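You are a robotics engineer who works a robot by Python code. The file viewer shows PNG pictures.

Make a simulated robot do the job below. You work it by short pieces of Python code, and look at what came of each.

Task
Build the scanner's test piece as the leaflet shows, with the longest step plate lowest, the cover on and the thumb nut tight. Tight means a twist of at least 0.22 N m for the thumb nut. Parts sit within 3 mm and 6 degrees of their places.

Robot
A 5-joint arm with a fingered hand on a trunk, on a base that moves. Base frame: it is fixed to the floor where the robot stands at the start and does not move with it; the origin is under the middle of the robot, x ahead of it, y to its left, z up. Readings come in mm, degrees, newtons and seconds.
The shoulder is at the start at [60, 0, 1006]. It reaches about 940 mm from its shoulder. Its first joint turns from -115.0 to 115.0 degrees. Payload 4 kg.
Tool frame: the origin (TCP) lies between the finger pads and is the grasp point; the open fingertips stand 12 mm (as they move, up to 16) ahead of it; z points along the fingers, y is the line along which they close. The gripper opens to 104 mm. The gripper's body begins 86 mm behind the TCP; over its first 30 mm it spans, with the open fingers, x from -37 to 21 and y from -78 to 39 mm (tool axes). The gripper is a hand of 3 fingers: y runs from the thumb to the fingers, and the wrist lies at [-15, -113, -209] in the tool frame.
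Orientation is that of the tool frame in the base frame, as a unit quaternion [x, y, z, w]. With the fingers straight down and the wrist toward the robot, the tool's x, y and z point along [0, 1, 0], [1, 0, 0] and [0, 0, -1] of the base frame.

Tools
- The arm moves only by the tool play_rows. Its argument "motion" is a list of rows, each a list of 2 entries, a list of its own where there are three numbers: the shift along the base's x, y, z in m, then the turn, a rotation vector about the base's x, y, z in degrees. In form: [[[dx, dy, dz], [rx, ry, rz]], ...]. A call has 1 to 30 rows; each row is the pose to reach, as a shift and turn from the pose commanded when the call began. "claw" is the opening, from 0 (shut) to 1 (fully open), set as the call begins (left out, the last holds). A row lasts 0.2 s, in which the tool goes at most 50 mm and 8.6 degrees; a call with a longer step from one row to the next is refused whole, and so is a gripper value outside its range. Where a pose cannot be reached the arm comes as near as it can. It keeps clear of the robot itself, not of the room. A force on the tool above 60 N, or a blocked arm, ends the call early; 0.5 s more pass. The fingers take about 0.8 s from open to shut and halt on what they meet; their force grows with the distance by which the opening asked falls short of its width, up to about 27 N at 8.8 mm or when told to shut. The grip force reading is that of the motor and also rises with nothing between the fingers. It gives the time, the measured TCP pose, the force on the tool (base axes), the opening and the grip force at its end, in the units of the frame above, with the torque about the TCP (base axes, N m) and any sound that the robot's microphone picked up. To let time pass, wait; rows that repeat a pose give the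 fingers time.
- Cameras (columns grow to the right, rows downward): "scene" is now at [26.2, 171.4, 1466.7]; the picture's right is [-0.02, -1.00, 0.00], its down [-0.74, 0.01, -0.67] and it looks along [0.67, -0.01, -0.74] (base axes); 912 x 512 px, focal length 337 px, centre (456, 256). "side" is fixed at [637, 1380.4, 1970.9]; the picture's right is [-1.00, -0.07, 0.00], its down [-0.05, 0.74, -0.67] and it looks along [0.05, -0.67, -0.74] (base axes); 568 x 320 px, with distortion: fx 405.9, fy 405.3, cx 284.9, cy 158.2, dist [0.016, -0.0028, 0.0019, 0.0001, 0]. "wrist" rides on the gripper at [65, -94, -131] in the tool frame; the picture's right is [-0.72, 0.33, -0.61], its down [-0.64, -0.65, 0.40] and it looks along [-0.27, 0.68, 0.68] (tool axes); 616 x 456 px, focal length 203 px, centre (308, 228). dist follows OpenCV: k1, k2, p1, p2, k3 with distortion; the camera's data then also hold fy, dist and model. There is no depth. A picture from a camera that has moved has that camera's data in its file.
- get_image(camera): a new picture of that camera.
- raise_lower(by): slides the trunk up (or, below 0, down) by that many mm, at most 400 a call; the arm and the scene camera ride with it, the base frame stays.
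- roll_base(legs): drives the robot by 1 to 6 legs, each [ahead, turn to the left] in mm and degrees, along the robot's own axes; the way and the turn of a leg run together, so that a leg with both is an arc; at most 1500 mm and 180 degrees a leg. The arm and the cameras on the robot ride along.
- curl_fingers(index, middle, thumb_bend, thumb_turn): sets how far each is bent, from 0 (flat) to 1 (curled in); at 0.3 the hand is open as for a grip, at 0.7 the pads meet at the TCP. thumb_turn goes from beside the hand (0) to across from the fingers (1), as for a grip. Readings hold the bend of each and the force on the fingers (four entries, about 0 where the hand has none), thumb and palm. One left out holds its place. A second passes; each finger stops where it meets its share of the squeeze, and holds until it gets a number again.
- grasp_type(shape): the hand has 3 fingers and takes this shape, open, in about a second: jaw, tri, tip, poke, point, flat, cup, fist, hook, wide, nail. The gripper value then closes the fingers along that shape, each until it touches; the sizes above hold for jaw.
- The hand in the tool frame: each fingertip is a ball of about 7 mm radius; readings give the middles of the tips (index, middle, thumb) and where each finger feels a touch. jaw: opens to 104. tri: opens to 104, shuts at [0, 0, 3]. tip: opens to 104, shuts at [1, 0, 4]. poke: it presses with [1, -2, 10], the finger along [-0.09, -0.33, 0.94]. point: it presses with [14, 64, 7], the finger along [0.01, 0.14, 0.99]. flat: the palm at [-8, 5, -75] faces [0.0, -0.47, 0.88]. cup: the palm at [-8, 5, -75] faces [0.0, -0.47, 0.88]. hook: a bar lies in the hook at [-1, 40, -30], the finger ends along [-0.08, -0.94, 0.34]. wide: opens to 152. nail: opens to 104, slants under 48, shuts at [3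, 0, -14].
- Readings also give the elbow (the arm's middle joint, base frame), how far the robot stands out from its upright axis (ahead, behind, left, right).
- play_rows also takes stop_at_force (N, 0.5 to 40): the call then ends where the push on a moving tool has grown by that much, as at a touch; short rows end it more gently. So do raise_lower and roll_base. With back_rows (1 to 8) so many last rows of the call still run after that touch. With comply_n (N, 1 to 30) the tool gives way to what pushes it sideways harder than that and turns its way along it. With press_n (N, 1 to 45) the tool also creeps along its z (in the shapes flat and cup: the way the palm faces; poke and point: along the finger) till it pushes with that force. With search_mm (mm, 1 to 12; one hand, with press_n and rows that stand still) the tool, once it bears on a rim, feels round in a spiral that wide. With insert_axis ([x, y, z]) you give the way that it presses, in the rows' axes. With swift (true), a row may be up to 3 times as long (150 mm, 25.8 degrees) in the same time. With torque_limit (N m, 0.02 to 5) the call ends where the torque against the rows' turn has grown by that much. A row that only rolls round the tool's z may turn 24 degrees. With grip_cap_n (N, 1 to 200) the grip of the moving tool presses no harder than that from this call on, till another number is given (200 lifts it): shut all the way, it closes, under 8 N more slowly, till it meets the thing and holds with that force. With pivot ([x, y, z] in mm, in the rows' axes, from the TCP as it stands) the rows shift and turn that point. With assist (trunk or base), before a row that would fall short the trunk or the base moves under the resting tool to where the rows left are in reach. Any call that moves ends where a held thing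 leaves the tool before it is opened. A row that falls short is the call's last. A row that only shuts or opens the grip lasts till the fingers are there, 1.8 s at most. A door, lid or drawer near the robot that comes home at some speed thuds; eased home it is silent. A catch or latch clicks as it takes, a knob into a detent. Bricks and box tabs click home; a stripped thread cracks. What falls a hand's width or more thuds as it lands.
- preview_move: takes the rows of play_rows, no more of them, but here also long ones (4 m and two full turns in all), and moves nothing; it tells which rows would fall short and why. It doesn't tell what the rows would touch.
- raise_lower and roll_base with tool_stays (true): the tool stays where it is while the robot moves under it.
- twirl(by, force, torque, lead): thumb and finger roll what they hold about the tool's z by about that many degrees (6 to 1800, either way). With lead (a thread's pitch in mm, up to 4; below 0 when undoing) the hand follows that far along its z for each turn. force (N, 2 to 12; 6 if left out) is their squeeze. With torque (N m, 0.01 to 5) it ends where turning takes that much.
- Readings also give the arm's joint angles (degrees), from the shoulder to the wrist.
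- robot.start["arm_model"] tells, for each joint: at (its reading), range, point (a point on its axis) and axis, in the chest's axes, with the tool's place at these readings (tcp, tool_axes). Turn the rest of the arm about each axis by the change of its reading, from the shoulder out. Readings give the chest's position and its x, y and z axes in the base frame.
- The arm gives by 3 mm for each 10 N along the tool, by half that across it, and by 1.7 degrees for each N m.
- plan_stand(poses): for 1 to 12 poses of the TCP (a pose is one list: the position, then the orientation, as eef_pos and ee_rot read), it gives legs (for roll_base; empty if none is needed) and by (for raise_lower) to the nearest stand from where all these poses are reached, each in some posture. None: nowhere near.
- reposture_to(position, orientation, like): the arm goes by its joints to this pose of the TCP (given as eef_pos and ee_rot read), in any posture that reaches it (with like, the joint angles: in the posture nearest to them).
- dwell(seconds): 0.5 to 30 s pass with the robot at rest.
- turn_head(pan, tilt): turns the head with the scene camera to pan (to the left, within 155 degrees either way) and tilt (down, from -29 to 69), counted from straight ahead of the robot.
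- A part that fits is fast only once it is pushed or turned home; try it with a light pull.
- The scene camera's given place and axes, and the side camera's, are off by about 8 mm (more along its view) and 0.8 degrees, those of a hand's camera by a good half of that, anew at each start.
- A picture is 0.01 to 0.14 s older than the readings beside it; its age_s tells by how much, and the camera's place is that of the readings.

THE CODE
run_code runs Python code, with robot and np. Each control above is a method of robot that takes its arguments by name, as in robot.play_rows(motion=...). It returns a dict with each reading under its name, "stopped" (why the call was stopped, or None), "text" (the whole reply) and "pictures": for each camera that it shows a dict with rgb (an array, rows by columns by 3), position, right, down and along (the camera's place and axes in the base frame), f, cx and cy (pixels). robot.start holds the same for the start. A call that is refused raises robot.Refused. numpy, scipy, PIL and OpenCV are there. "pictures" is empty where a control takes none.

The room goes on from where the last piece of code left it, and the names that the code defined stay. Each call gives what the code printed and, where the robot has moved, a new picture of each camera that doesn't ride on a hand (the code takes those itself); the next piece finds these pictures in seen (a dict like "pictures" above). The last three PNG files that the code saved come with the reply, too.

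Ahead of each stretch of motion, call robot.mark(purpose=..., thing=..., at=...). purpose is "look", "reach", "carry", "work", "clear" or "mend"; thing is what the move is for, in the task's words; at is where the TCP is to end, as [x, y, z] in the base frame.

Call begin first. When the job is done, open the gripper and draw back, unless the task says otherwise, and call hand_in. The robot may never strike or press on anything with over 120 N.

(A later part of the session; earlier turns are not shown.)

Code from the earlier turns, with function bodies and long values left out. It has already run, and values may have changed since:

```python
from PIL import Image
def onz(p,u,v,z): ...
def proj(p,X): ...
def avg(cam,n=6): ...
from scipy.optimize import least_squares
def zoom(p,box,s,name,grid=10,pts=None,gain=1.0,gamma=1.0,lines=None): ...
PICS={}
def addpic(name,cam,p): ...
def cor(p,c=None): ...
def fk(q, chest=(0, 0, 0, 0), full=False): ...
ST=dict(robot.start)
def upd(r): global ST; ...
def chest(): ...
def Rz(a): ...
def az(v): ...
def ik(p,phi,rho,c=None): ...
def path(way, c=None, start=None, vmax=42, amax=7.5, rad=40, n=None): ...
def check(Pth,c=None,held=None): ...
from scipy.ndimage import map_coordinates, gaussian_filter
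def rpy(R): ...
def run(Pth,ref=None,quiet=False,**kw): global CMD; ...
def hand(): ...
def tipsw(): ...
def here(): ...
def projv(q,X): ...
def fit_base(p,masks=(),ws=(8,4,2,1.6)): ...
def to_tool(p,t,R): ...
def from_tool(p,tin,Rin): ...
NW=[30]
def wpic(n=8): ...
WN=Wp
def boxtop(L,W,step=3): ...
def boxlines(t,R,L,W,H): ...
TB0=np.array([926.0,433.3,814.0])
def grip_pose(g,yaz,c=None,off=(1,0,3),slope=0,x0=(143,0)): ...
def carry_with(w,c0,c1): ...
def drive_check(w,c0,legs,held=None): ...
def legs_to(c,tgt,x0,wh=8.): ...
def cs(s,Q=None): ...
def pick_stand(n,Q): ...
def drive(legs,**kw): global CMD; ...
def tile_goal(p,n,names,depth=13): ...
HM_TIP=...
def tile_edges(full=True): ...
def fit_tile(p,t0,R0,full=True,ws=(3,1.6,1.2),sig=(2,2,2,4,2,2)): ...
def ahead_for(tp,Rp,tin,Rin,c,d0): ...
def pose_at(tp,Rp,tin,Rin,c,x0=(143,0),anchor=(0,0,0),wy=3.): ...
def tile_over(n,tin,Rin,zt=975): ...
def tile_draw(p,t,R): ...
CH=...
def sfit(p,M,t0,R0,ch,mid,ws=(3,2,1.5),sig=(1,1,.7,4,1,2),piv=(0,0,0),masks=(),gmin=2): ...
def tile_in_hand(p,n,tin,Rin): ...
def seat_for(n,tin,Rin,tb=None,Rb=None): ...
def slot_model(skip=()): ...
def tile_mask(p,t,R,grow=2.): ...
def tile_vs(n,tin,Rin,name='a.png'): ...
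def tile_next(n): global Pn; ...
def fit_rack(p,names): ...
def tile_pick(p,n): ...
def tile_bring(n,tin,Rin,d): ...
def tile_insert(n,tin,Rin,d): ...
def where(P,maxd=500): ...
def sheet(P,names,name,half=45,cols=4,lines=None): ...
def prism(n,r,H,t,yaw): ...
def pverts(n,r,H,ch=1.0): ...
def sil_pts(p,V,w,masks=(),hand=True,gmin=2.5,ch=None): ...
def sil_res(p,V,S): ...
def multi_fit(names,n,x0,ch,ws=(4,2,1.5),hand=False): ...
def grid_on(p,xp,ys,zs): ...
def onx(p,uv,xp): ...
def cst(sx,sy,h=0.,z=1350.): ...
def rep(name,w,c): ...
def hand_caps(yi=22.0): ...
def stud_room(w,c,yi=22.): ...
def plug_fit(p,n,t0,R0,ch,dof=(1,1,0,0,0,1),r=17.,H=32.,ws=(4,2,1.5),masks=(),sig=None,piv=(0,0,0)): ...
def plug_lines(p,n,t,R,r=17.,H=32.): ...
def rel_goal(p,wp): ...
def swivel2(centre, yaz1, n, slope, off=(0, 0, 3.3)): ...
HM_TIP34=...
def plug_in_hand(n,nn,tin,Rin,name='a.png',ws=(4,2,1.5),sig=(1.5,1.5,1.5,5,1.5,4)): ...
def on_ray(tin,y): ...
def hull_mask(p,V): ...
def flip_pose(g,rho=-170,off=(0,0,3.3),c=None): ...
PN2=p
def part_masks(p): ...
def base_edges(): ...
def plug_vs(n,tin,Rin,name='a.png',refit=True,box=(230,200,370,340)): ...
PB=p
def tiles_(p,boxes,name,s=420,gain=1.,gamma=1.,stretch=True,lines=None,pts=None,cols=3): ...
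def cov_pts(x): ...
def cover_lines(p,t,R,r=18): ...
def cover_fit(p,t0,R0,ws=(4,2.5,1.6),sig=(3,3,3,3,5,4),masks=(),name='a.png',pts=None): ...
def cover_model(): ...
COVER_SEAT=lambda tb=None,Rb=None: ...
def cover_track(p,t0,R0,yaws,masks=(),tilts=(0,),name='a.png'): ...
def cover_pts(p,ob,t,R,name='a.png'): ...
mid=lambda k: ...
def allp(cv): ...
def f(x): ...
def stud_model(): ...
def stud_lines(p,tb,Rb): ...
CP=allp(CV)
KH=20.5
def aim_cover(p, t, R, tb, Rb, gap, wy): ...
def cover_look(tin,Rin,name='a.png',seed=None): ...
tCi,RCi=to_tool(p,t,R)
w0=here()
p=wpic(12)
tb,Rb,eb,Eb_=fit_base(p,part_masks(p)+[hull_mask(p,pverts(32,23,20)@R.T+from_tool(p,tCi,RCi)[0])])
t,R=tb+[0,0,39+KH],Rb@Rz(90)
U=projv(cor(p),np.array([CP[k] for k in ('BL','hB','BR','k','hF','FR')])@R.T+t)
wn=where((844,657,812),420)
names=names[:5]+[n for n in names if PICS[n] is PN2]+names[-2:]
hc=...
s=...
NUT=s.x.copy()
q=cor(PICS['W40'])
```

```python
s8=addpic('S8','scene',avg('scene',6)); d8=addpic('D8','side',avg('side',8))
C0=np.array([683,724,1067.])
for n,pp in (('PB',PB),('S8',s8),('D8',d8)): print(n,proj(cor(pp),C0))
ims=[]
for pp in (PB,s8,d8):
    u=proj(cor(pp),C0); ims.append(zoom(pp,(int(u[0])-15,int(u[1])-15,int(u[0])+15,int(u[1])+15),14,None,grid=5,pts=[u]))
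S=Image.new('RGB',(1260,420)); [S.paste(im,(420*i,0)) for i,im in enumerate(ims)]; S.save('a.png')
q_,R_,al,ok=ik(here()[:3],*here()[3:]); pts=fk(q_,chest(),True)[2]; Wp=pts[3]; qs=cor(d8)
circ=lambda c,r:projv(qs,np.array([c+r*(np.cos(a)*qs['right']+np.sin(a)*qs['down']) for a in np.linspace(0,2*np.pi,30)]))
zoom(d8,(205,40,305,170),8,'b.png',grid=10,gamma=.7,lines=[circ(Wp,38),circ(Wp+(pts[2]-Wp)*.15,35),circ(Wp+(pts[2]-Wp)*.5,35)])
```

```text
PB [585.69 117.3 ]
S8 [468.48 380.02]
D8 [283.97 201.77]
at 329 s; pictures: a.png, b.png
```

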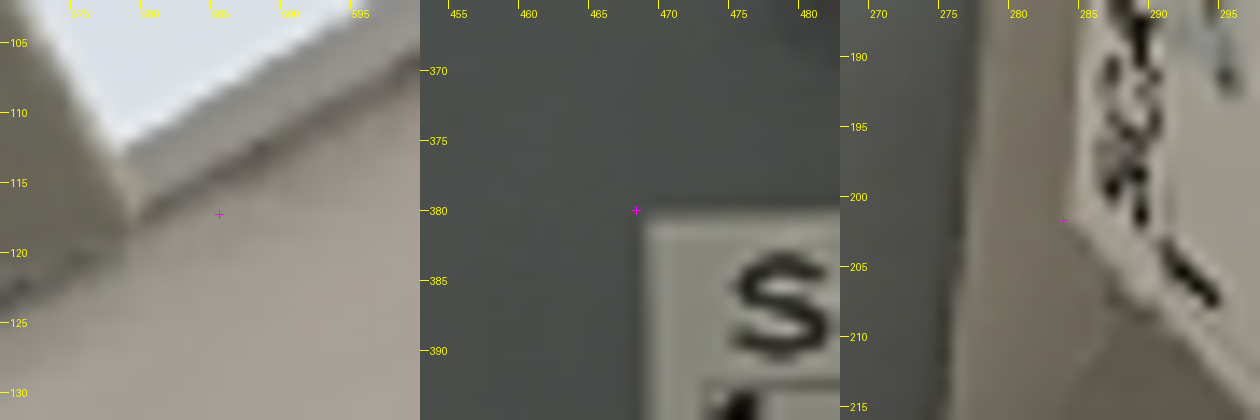

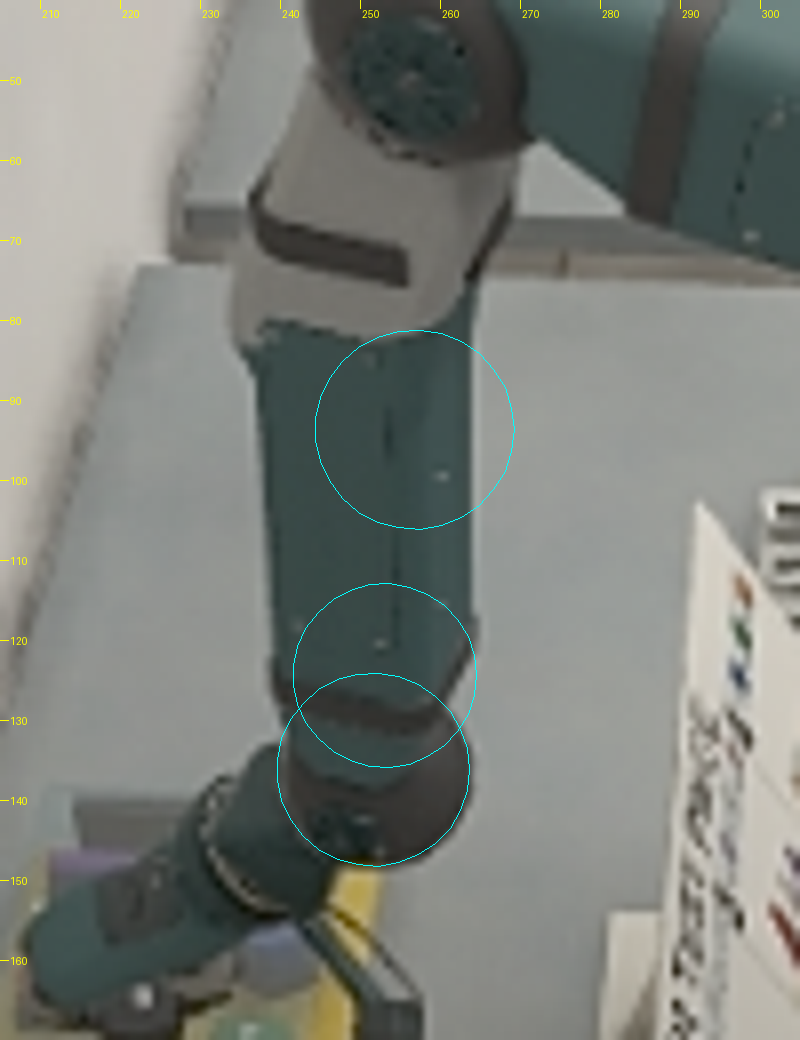

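```python
w0=here(); PHN=144.5
def nut_pose(g,ph=PHN,rho=0.,off=(0,-.6,3.5)):
    p=np.array(g,float)
    for _ in range(3): p=np.array(g)-ik(p,ph,rho)[1]@np.array(off,float)
    return np.r_[p,ph,rho]
wN=nut_pose(NUT-[0,0,6.3]); rep('nut',wN,chest())
Pth=path([w0+[0,4,52,0,0],np.r_[895,560,925,143,-12],wN+[8,-5,85,2,0],wN+[0,0,26,0,0]],start=w0+[0,0,1.5,0,0],rad=[25,70,45],vmax=38); ok,rm=check(Pth); assert ok and rm>12
robot.mark(purpose='clear',thing='cover',at=[float(w0[0]),float(w0[1]),float(w0[2]+50)])
run([w0+[0,0,dz,0,0] for dz in (.3,.8,1.5)],claw=56/104); hand()
robot.mark(purpose='reach',thing='thumb nut',at=[float(v) for v in wN[:3]])
run(Pth[:6]); HMASK=HM_TIP; print(here())
p=wpic(12); PCV=p; tb,Rb,eb,Eb_=fit_base(p,part_masks(p)+[hull_mask(p,pverts(32,23,20)+TB0+[0,0,60])]); t,R=tb+[0,0,39+KH],Rb@Rz(90); print(tb,eb)
zoom(p,(60,100,500,456),3.2,'b.png',grid=50,gamma=.85,gain=1.2,lines=cover_lines(p,t,R,20)+stud_lines(p,tb,Rb))
run(np.vstack([Pth[6:],Pth[-1:]]),claw=50/104); hand()
def nut_lines(p,t,R):
    a=np.linspace(0,2*np.pi,73); r=15.65+1.35*np.cos(6*a); top=np.c_[r*np.cos(a),r*np.sin(a),-1.5+0*a]; o=lambda z,rr:np.c_[rr*np.cos(a),rr*np.sin(a),z+0*a]
    return [projv(cor(p),l@R.T+t) for l in (top,top+[0,0,-10.5],o(0,4),o(-21.6,12))]
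p=wpic(12); zoom(p,(240,220,350,330),9,'a.png',grid=10,gamma=.7,lines=nut_lines(p,NUT,Rz(15)))
```

```text
nut [845.9 658.1 818.8 144.5   0. ] al 9.5 lean 0.0 (23, 'fore', True) [ -9.  77. 111. -44.   0.]
rows 10 all reachable True least room (19, 'wristball') at [845.89 658.08 844.78 144.5    0.  ] end q [ -9.34  72.89 115.18 -43.58   0.  ]
t 331.0 p [929.5 435.6 872.7] yaz 15.0 slopes x -24.8 y -0.1 q [ 14.2  71.7 105.6 -40.8 -37.6] F [-0.3, -0.2, 0.7] w 56.9 g 0.1 stop None 
  off command [-0.83  0.   -0.59] [ 0.09 -0.02 -0.13]
  shape tip bend [0.48, 0.93, 0.47, 1.0] ff [0.1, 0.0, 0.1, 0.1, 0.1, 0.0] tips [[0.6, 35.1, 3.2], [-9.0, -4.5, -46.8], [0.5, -35.6, 2.7]] []
t 333.2 p [879.6 589.3 916. ] yaz 7.6 slopes x -4.9 y -1.2 q [ -0.8  60.7 119.9 -36.7  -8.3] F [0.2, -0.1, 1.2] w 56.8 g 0.1 stop None 
  off command [-2.83  1.55 -2.18] [ 0.18 -0.07 -0.05]
[882.43 587.75 918.18 144.01  -8.6 ]
[924.97 433.96 814.84] (0.12, 204)
t 334.7 p [843.9 659.2 842.6] yaz 9.3 slopes x 0.2 y -1.7 q [ -9.5  73.2 115.2 -43.7   0.3] F [0.6, -0.6, 0.3] w 48.8 g 0.1 stop None 
  off command [-1.99  1.12 -2.18] [ 0.19  0.22 -0.16]
  shape tip bend [0.5, 0.93, 0.52, 1.0] ff [0.0, 0.0, 0.1, 0.1, 0.1, 0.0] tips [[0.3, 31.9, 5.1], [-9.0, -4.5, -46.8], [-0.6, -33.0, 3.3]] []
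at 335 s; pictures: scene, side, b.png, a.png
```

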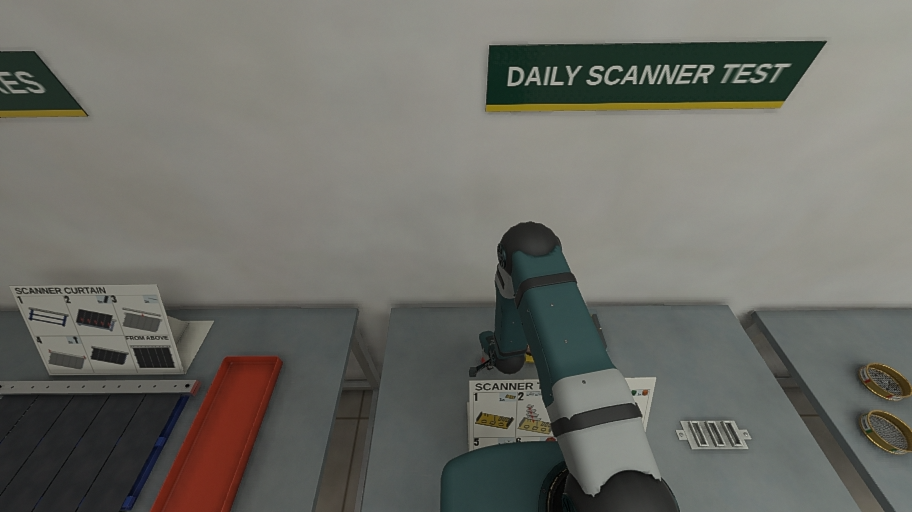

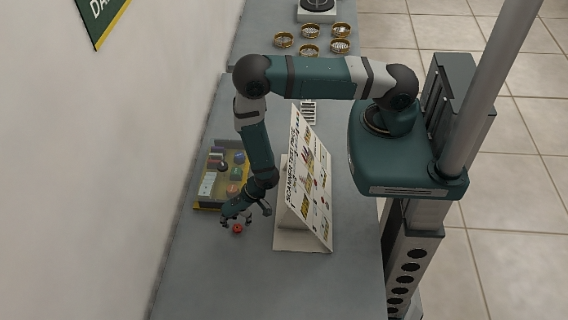

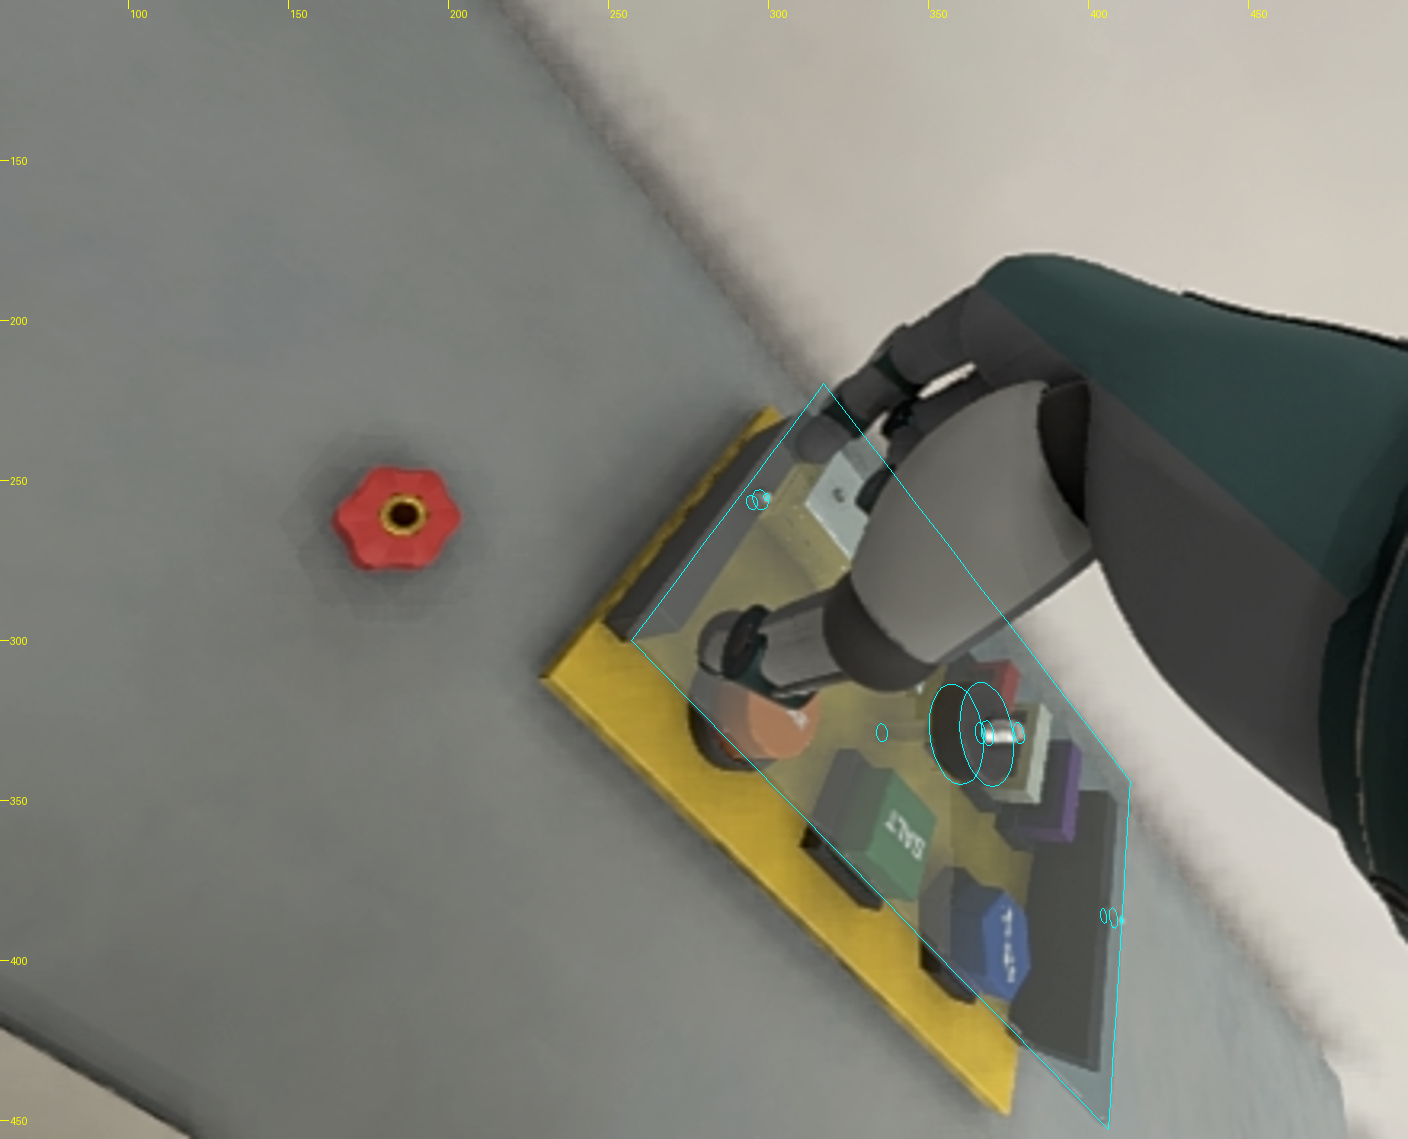

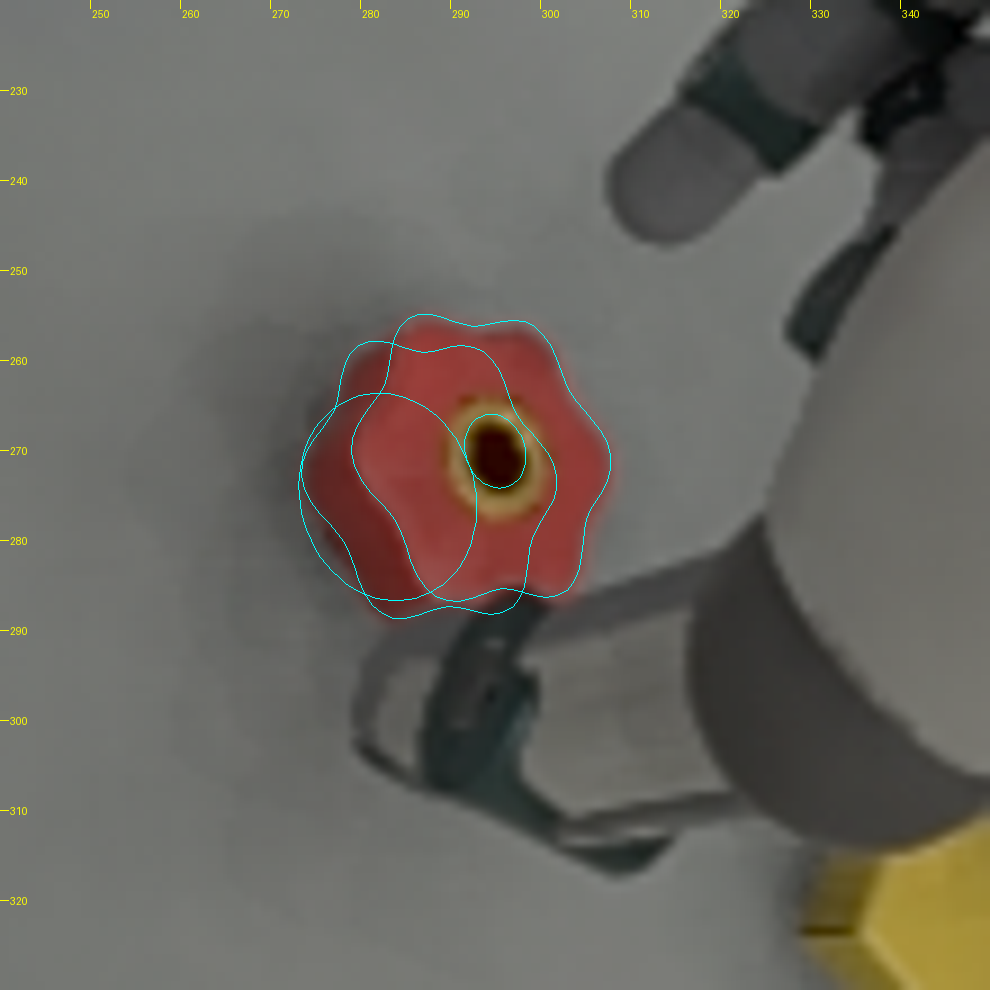

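```python
tN=np.array(onz(cor(p),295.2,270.7,821.6)); print(tN)
wN=rel_goal(p,nut_pose(tN-[0,0,7.0],off=(0,-.6,3.8))); print(wN)
run(path([wN+[0,0,13,0,0],wN],start=here(),vmax=14,rad=8))
run([wN]*2,claw=0,grip_cap_n=10); hand(); print(tipsw()); HMASK=HM_TIP34
p=wpic(12); zoom(p,(255,225,345,315),11,'a.png',grid=10,gamma=.7,lines=nut_lines(p,tN,Rz(15)))
```

```text
[844.84 657.5  821.6 ]
[848.52 655.72 820.87 144.5    0.  ]
t 335.9 p [847.9 656.5 819.1] yaz 9.2 slopes x -0.0 y -2.0 q [ -9.1  77.3 111.2 -43.8   0. ] F [-0.5, -1.1, 0.0] w 48.8 g 0.1 stop None 
  off command [-0.62  0.78 -1.77] [-0.08  0.44  0.11]
t 337.8 p [848.1 656.6 819.2] yaz 9.3 slopes x -0.1 y -1.7 q [ -9.1  77.3 111.2 -43.8   0. ] F [0.7, 0.4, 0.0] w 24.0 g 10.1 stop None 
  off command [-0.42  0.88 -1.67] [-0.14  0.2   0.2 ]
  shape tip bend [0.62, 0.97, 0.59, 1.0] ff [9.6, 0.1, 0.0, 0.1, 9.5, 0.1] tips [[-0.1, 17.3, 4.4], [-9.1, -2.4, -52.7], [0.1, -21.7, 2.6]] ['touch: [[0.5, 13.0, 3.9], -, [0.9, -17.1, 3.3]]']
[[865.05 659.28 814.28]
 [848.75 647.58 871.96]
 [826.6  653.16 817.25]]
at 338 s; pictures: scene, side, a.png
```

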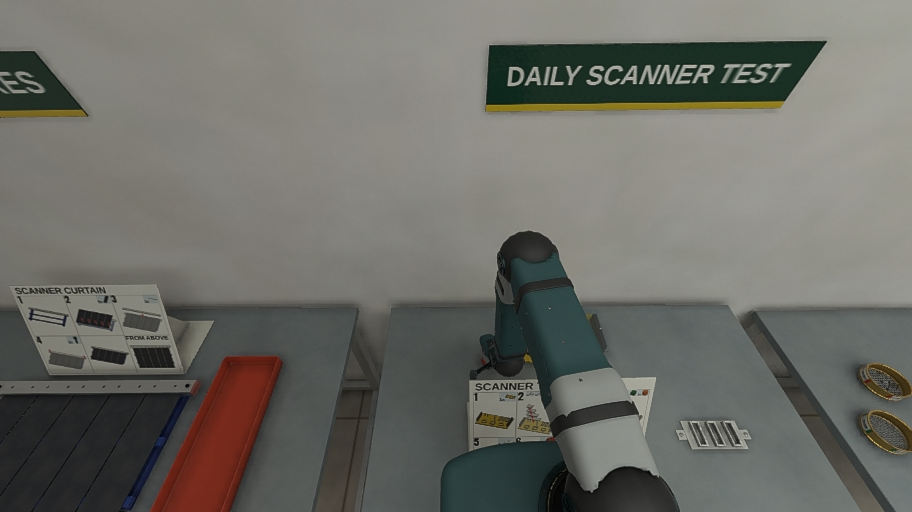

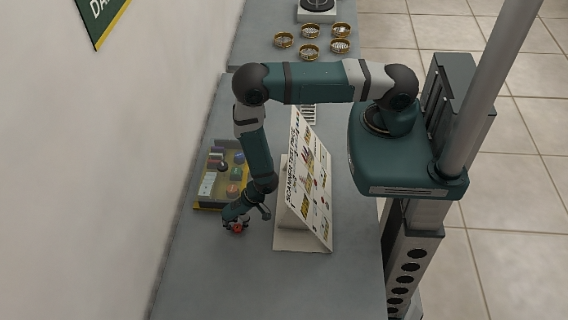

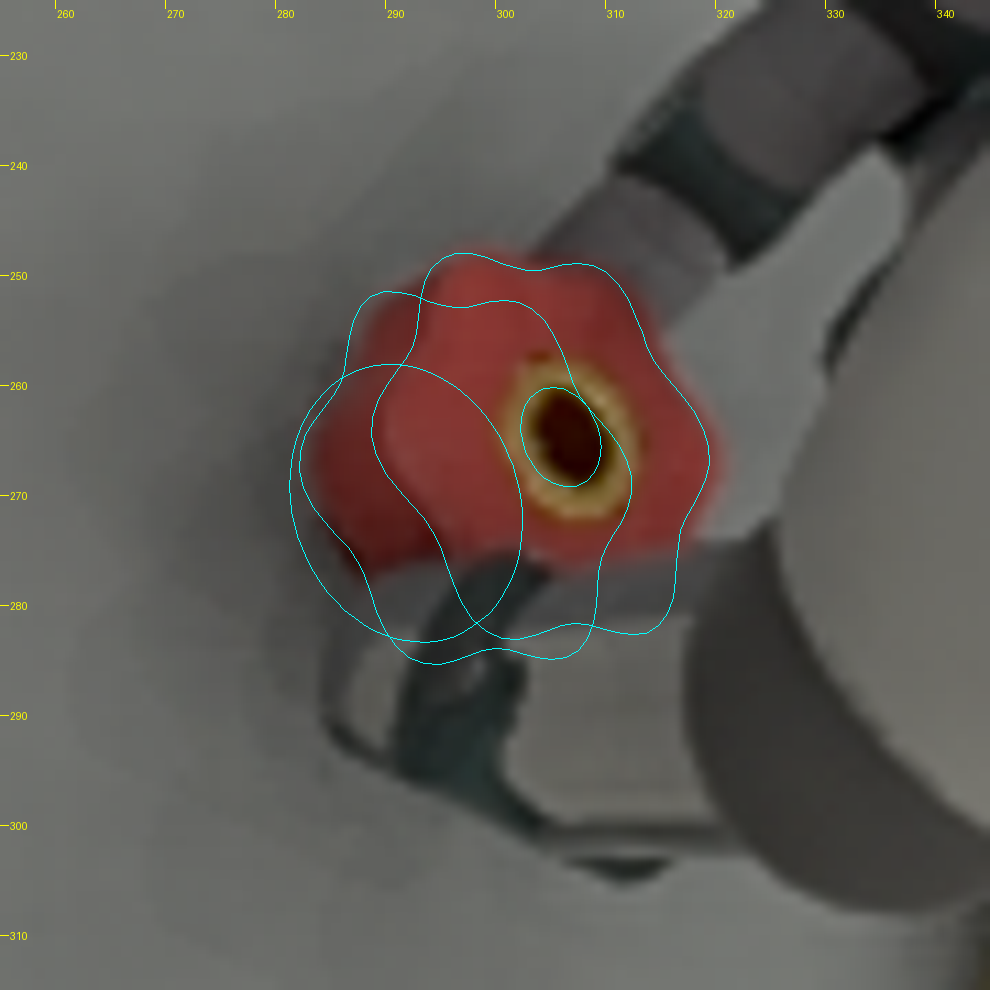

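```python
NH=21.6
tN=np.array(onz(cor(p),306.7,264.8,821.6)); tNi,RNi=to_tool(p,tN,Rz(15)); print(tNi); tNi=on_ray(tNi,(tNi[1]-.5)/2); print(tNi)
w0=here(); ws=w0.copy(); ws[:3]=TB0+[0,0,74.4+NH+6]-ik(np.array([926,433,910.]),*w0[3:])[1]@tNi; print(ws)
Pth=np.vstack([[w0+[0,0,4,0,0]],path([w0+[10,-3,98,0,0],np.r_[890,560,938,w0[3:]],ws+[0,0,24,0,0],ws],start=w0+[0,0,4,0,0],rad=[45,60,25],vmax=38)]); ok,rm=check(Pth); assert ok and rm>12
robot.mark(purpose='carry',thing='thumb nut',at=[float(ws[0]),float(ws[1]),float(ws[2]-8)])
run(np.vstack([Pth,Pth[-1:]])); hand()
def nut_look(name='a.png'):
    p=wpic(12); t,R=from_tool(p,tNi,RNi)
    tb,Rb,eb,Eb_=fit_base(p,part_masks(p)+[hull_mask(p,pverts(32,23,20)+TB0+[0,0,60]),hull_mask(p,pverts(32,20,26)@R.T+t+[0,0,2])])
    k,_,ek,Ek=plug_fit(p,32,tb+[0,0,39+KH],np.eye(3),None,dof=(1,1,0,0,0,0),r=20,H=15.5,ws=(2,1.5),masks=[hull_mask(p,pverts(32,19,26)@R.T+t+[0,0,2])])
    d=tb+[0,0,74.4]-(t+R@[0,0,-NH]); print('nut',t,rpy(R),'base',tb,eb,'knob off',k-tb,'stud tip - nut mouth',d)
    zoom(p,(240,225,345,320),10,name,grid=10,gamma=.65,lines=nut_lines(p,t,R)+stud_lines(p,tb,Rb)[:3]+cover_lines(p,tb+[0,0,39+KH],Rb@Rz(90),20)[3:]); return p,t,R,tb,d
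p,t,R,tb,d=nut_look()
```

```text
[ 0.3  -1.25 -2.9 ]
[ 0.04 -0.87 -2.39]
[926.76 433.02 913.59 144.5   -0.  ]
rows 12 all reachable True least room (23, 'wristball') at [850.16 655.22 840.33 144.5   -0.  ] end q [ 17.28  63.02 107.69 -26.21  -0.  ]
t 341.2 p [925.4 433.  912.2] yaz -17.2 slopes x -0.1 y -1.5 q [ 17.4  63.3 107.8 -26.6   0.1] F [0.9, -0.1, -0.2] w 23.4 g 9.9 stop None 
  off command [-1.36 -0.02 -1.39] [-0.07 -0.01 -0.13]
  shape tip bend [0.62, 1.0, 0.59, 1.0] ff [9.6, 0.0, 0.0, 0.0, 9.5, 0.0] tips [[-0.1, 17.3, 4.4], [-8.8, -1.8, -58.9], [0.1, -21.7, 2.6]] ['touch: [[0.5, 13.0, 3.8], -, [0.5, -17.4, 2.7]]']
nut [923.41 433.34 914.25] [-11.53   0.17  -0.02] base [925.38 432.92 814.11] (0.15, 200) knob off [ 0.56  0.74 59.5 ] stud tip - nut mouth [ 1.91 -0.4  -4.13]
at 341 s; pictures: scene, side, a.png
```

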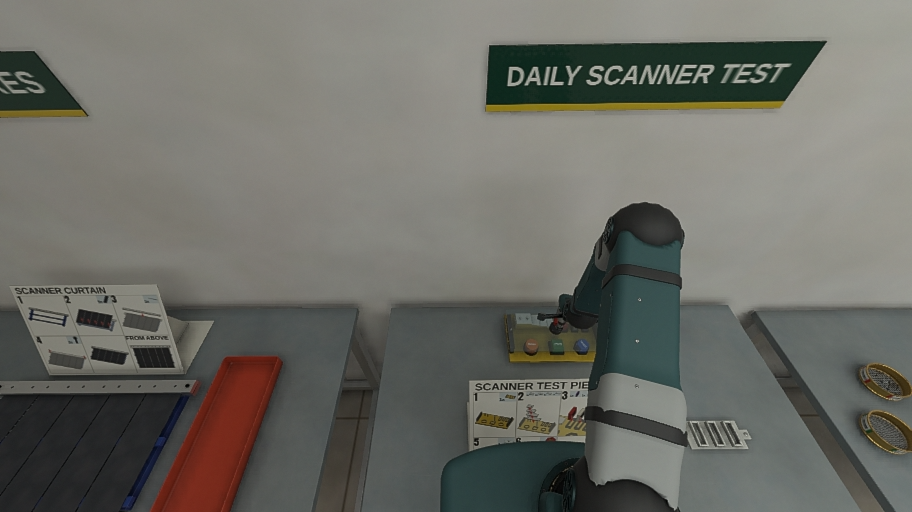

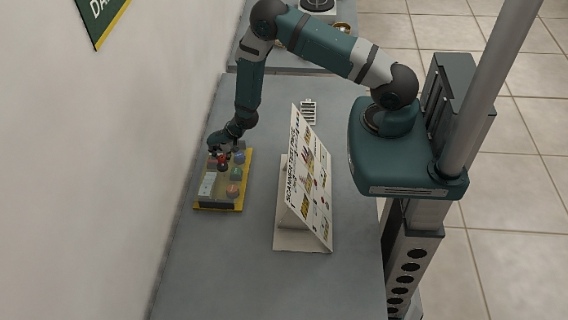

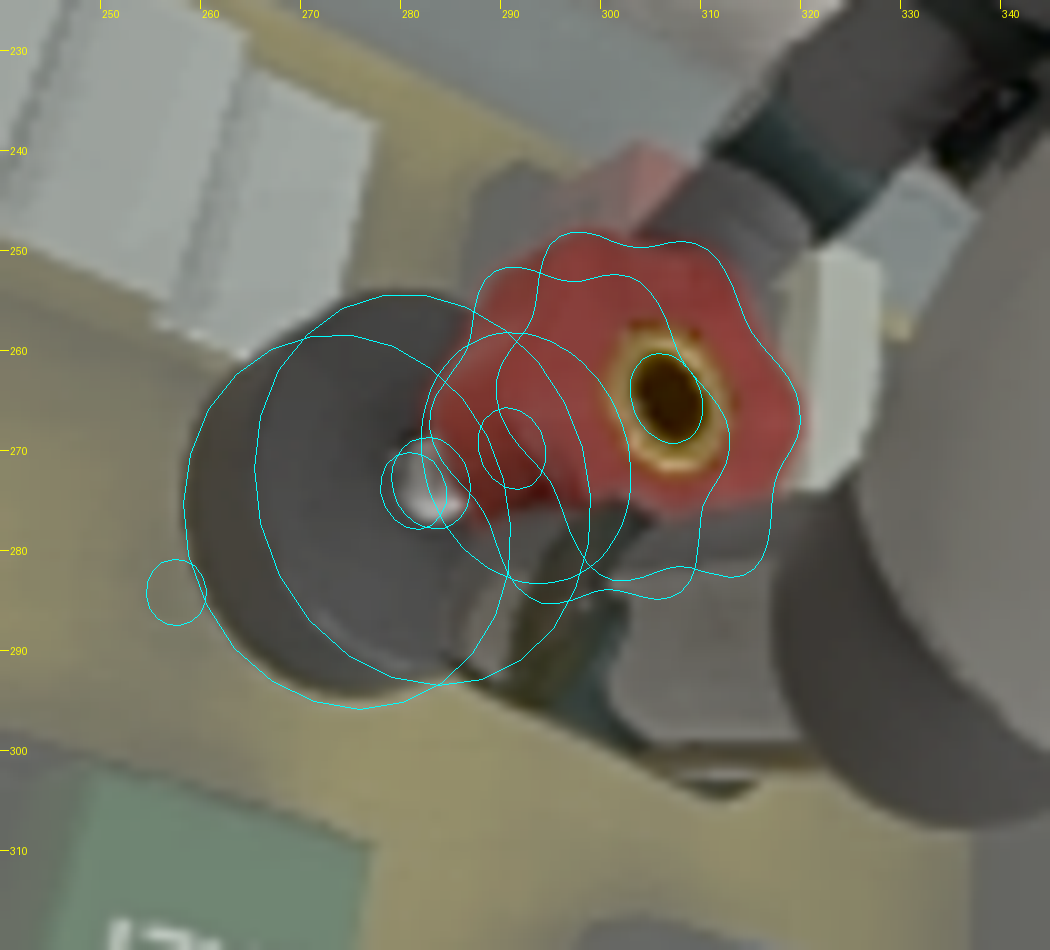

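```python
w0=here(); robot.mark(purpose='work',thing='thumb nut',at=[float(w0[0]+2),float(w0[1]),float(w0[2]-19)])
r=run([w0+[2.1*k,-.15*k,-z,0,0] for k,z in ((.8,.7),(1,1.8),(1,3.2),(1,5),(1,7),(1,9),(1,11),(1,13),(1,15),(1,17),(1,19))],stop_at_force=3.5); hand(); print(r['text'][-200:])
p,t,R,tb,d=nut_look()
```

```text
t 344.0 p [928.  432.  897.2] yaz -17.2 slopes x 0.1 y -1.5 q [ 17.3  65.7 105.8 -26.9   0.1] F [-0.6, -0.6, 0.6] w 23.3 g 9.8 stop stopped in row 11: the force on the tool changed by as much as was asked; the commanded pose now lies on the row's line, as far along as the tool got 
  off command [-0.86 -0.87  0.  ] [ 0.09 -0.04 -0.19]
  shape tip bend [0.62, 1.0, 0.59, 1.0] ff [10.0, 0.1, 0.0, 0.1, 9.9, 0.1] tips [[-0.1, 17.3, 4.4], [-8.8, -1.8, -58.9], [0.1, -21.7, 2.6]] ['touch: [[-0.5, 12.9, 4.0], -, [0.3, -17.2, 2.9]]']
 [-0.0001, 0.0, 1.0]]
head pan, tilt: [-1.1, 47.6]
stopped in row 11: the force on the tool changed by as much as was asked; the commanded pose now lies on the row's line, as far along as the tool got
nut [925.03 434.14 899.58] [-11.58   0.17   0.18] base [924.58 434.38 813.04] (0.14, 201) knob off [ 0.5   0.37 59.5 ] stud tip - nut mouth [-0.53  0.18  9.46]
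at 344 s; pictures: scene, side, a.png
```

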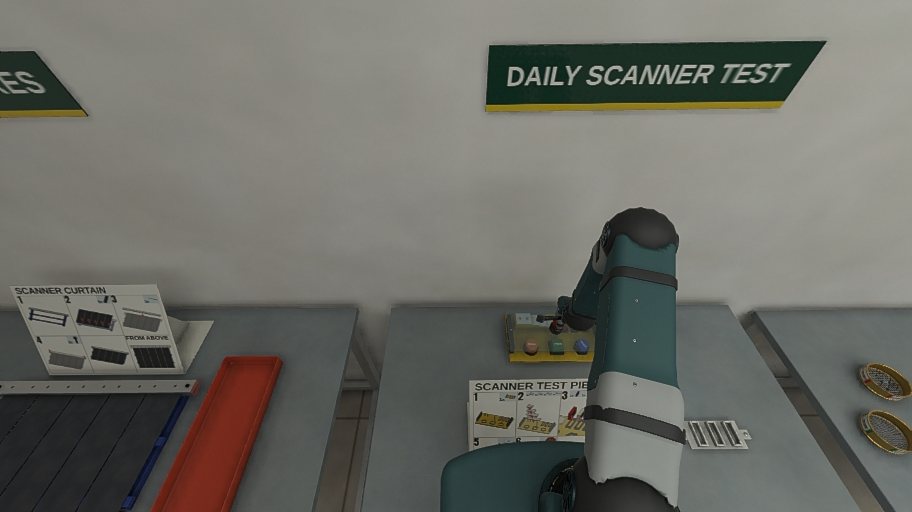

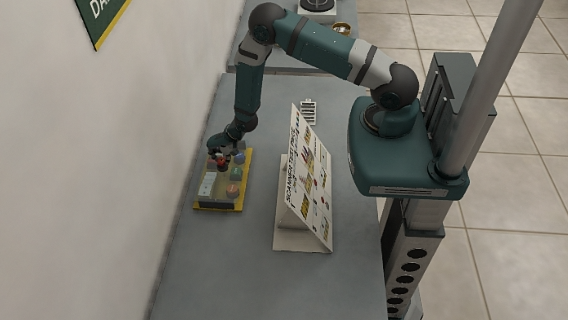

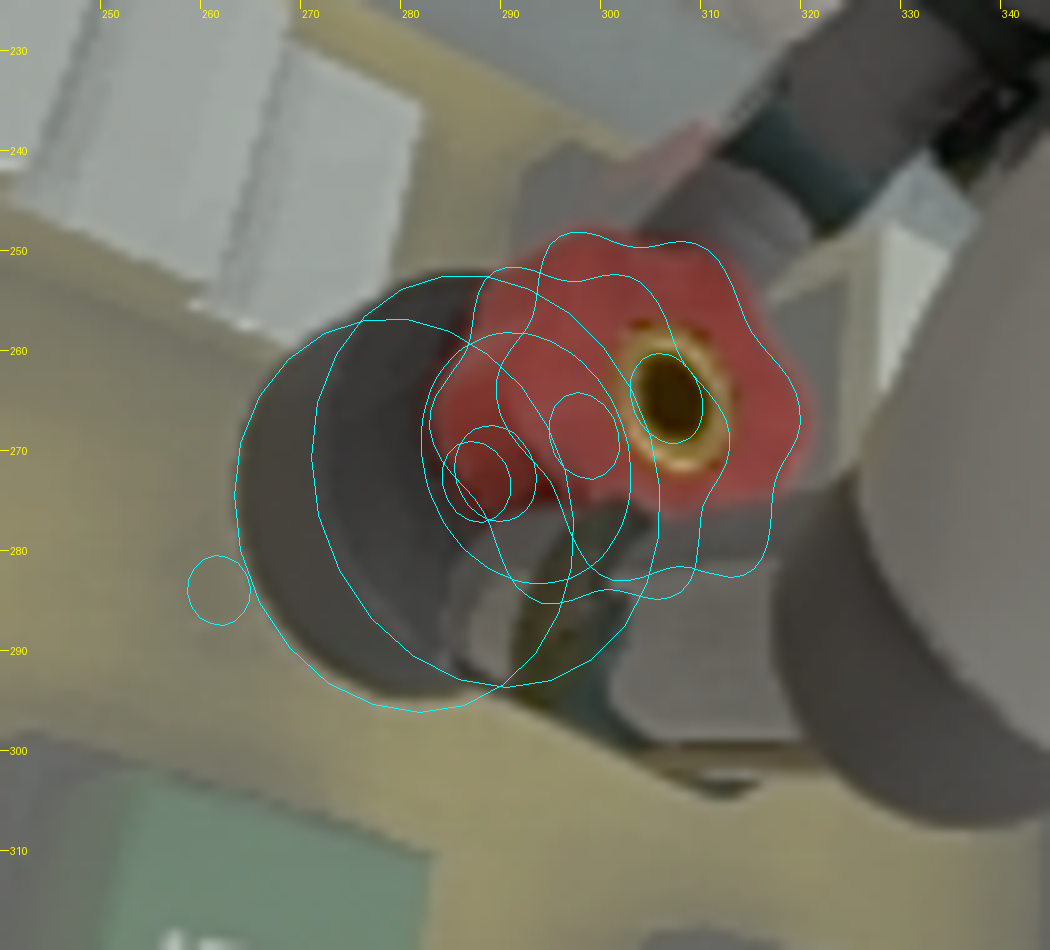

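```python
r=upd(robot.twirl(by=200,force=7,torque=0.3,lead=1.25)); CMD=None; print(r['text'])
p=wpic(12); zoom(p,(240,225,345,320),10,'a.png',grid=10,gamma=.65)
```

```text
time: 356.7
eef_pos: [928.1, 433.6, 896.4]
ee_rot: [0.805, 0.593, -0.007, -0.011]
force: [-0.1, -0.4, 0.4]
wrist_torque: [0.01, -0.03, -0.01]
width: 30.1
gripper_force: 0.0
shape: tip
bend: [0.59, 0.96, 0.59, 1.0]
finger forces: [0.0, 0.0, 0.0, 0.0, 0.0, 0.1]
fingertips: [[6.5, 21.3, 3.7], [-8.9, -3.3, -51.6], [-6.5, -25.0, 2.5]]
joint angles: [17.3, 65.8, 0.0, 105.7, 0.0, -27.0, 0.1]
elbow: [735.7, 477.6, 1453.5]
trunk travel left (down, up): [-863.0, 127.0]
robot x, y, heading: [363.3, 573.3, 0.2]
stands out: [612.0, 286.0, 326.0, 326.0]
chest position: [364.0, 571.9, 1349.0]
chest axes: [[1.0, 0.0026, 0.0], [-0.0026, 1.0, 0.0], [0.0, 0.0, 1.0]]
head pan, tilt: [-1.1, 47.6]
fingers rolled: 199.0
strokes: 6
at 357 s; pictures: scene, side, a.png
```

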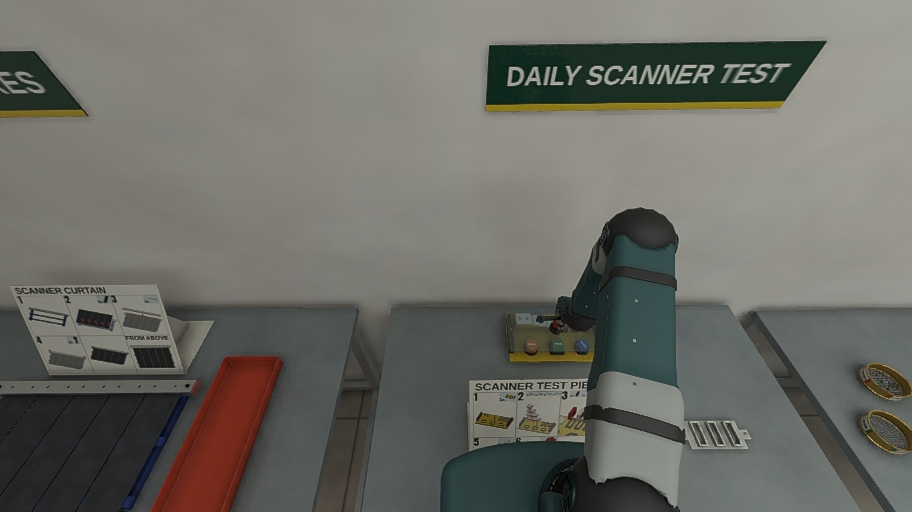

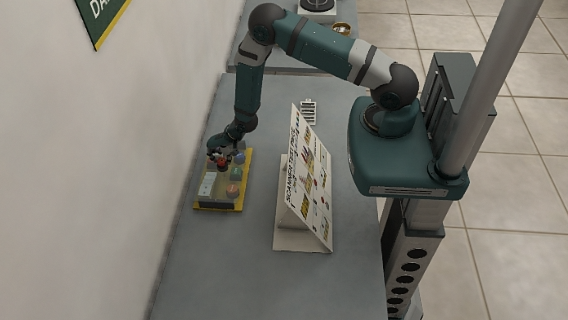

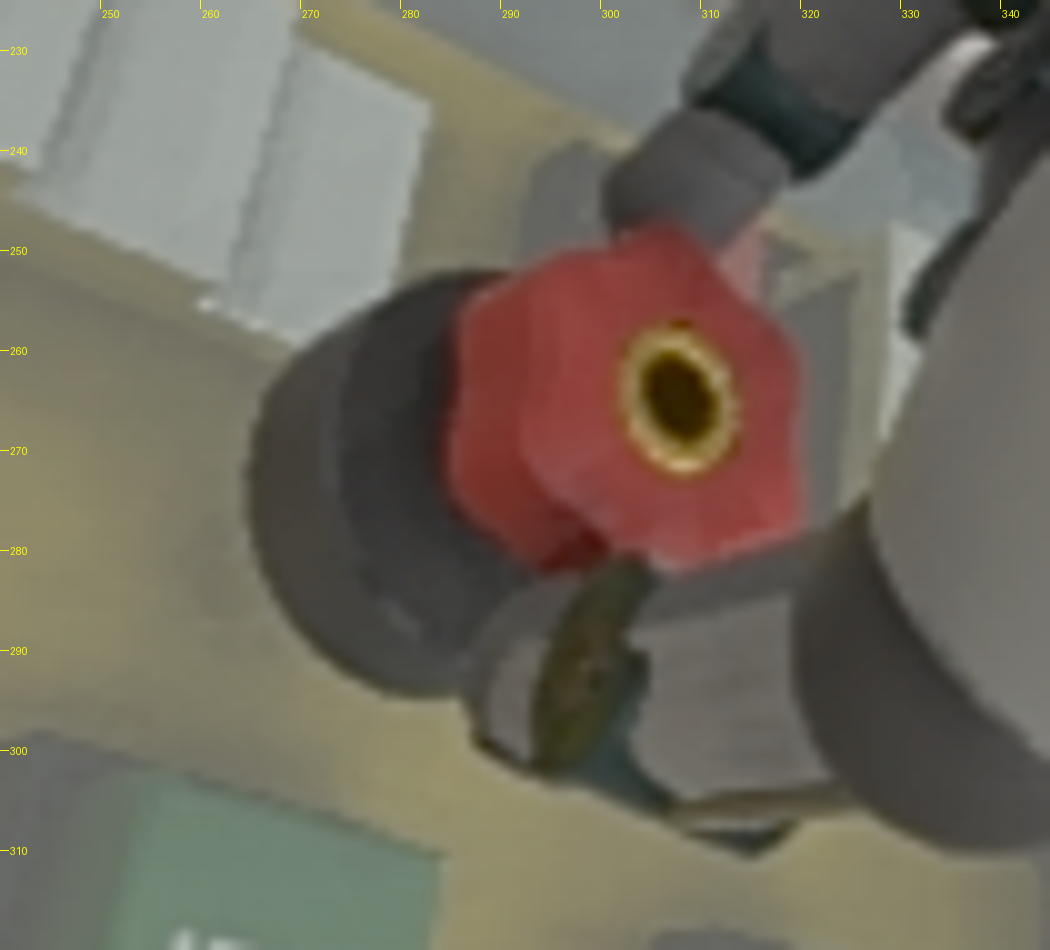

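```python
def brass(p,uv=(307.5,265)):
    a=p['rgb'].astype(float); g=gaussian_filter(a[...,1]-a[...,2],.4); u,v=uv
    for _ in range(3):
        Y,X=np.mgrid[int(v)-10:int(v)+11,int(u)-10:int(u)+11]; w=g[Y,X]; m=(np.hypot(X+.5-u,(Y+.5-v)*.85)<8.5); w=np.clip((w-10)/10,0,1)*m; u,v=(w*(X+.5)).sum()/w.sum(),(w*(Y+.5)).sum()/w.sum()
    return np.array([u,v])
def nut_state(p,name=None):
    t0=from_tool(p,tNi,RNi)[0]; mk=[hull_mask(p,pverts(32,20,26)+t0+[0,0,2])]
    tb,Rb,eb,_=fit_base(p,part_masks(p)+[hull_mask(p,pverts(32,23,20)+TB0+[0,0,60])]+mk); q=cor(p); u=brass(p)
    s=least_squares(lambda z:proj(q,tb+[0,0,z[0]])-u,[85.]); z=s.x[0]; tn=np.array(onz(q,*u,tb[2]+z))
    red=gaussian_filter(p['rgb'].astype(float)@np.array(CH['red']),.5); a=np.radians(np.arange(0,360,3.)); best=[]
    for y in np.arange(0,60,1.):
        sc=0
        for dr,sg in((-.8,1),(.8,-1)):
            r=15.75+1.25*np.cos(6*(a-np.radians(y)))+dr; U=projv(q,tn+np.c_[r*np.cos(a),r*np.sin(a),-1.5+0*a]); ok=(U[:,0]>300)&(U[:,1]<277)
            sc+=sg*map_coordinates(red,[U[ok,1]-.5,U[ok,0]-.5],order=1).mean()
        best.append(sc)
    y=int(np.argmax(best)); print('nut top above base',round(z,2),'gap to knob',round(z-NH-59.5,2),'px off',s.fun.round(2),'lobes at',y,'base',tb,round(az(Rb[:,0]),2),'nut in tool',to_tool(p,tn,np.eye(3))[0])
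    if name: zoom(p,(255,225,345,315),10,name,grid=10,gamma=.65,lines=nut_lines(p,tn,Rz(y))[:1],pts=[u])
nut_state(PICS['W%d'%(NW[0]-1)],'b.png'); nut_state(p,'a.png')
```

```text
nut top above base 87.63 gap to knob 6.53 px off [-0.07 -0.17] lobes at 44 base [924.58 434.38 813.04] -0.51 nut in tool [ 0.01 -1.49 -3.45]
nut top above base 86.35 gap to knob 5.25 px off [-0.03 -0.07] lobes at 7 base [926.71 433.74 813.97] -0.46 nut in tool [-0.56 -1.09 -3.24]
at 357 s; pictures: b.png, a.png
```

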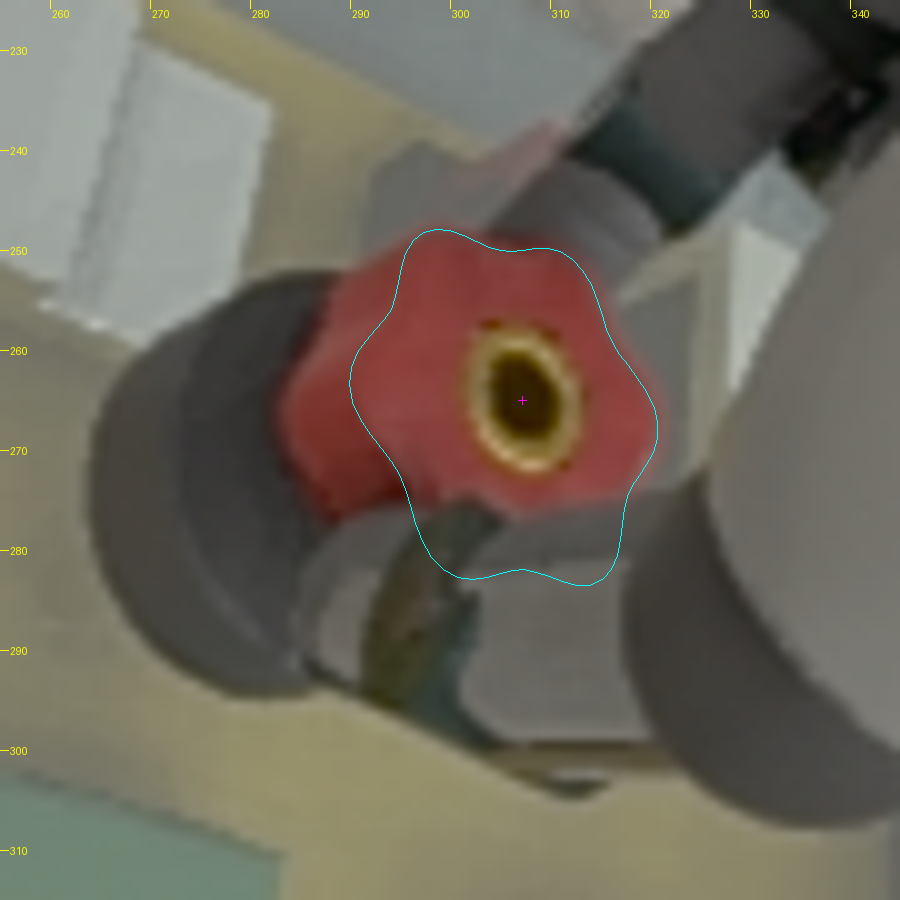

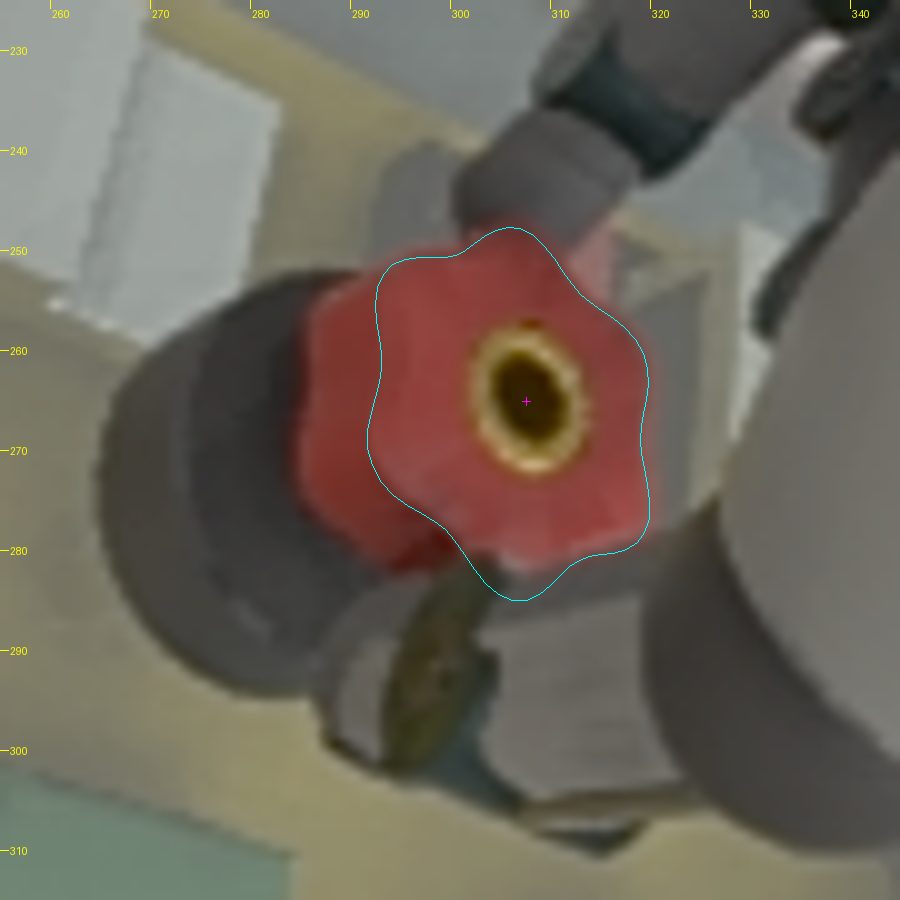

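```python
r=upd(robot.twirl(by=720,force=7,torque=0.3,lead=1.25)); CMD=None; tx=r['text']; print(tx[:330]); print(tx[tx.find('head pan'):])
p=wpic(12); nut_state(p,'a.png')
```

```text
time: 400.5
eef_pos: [926.2, 432.8, 895.2]
ee_rot: [0.805, 0.593, -0.007, -0.011]
force: [0.7, 0.0, 0.6]
mean force: [-1.6, -0.51, 0.1]
wrist_torque: [-0.03, 0.03, 0.0]
width: 27.9
gripper_force: 0.0
shape: tip
bend: [0.58, 0.95, 0.64, 1.0]
finger forces: [0.0, 0.0, 0.0, 0.0, 0.1, 0.0]
fingertips: [[8.0, 22.5, 3.6], [-7.9, -2.6,
head pan, tilt: [-1.1, 47.6]
fingers rolled: 720.0
strokes: 21
nut top above base 82.98 gap to knob 1.88 px off [0.06 0.14] lobes at 25 base [925.65 434.44 814.29] -0.39 nut in tool [-0.37 -0.73 -2.2 ]
at 401 s; pictures: scene, side, a.png
```

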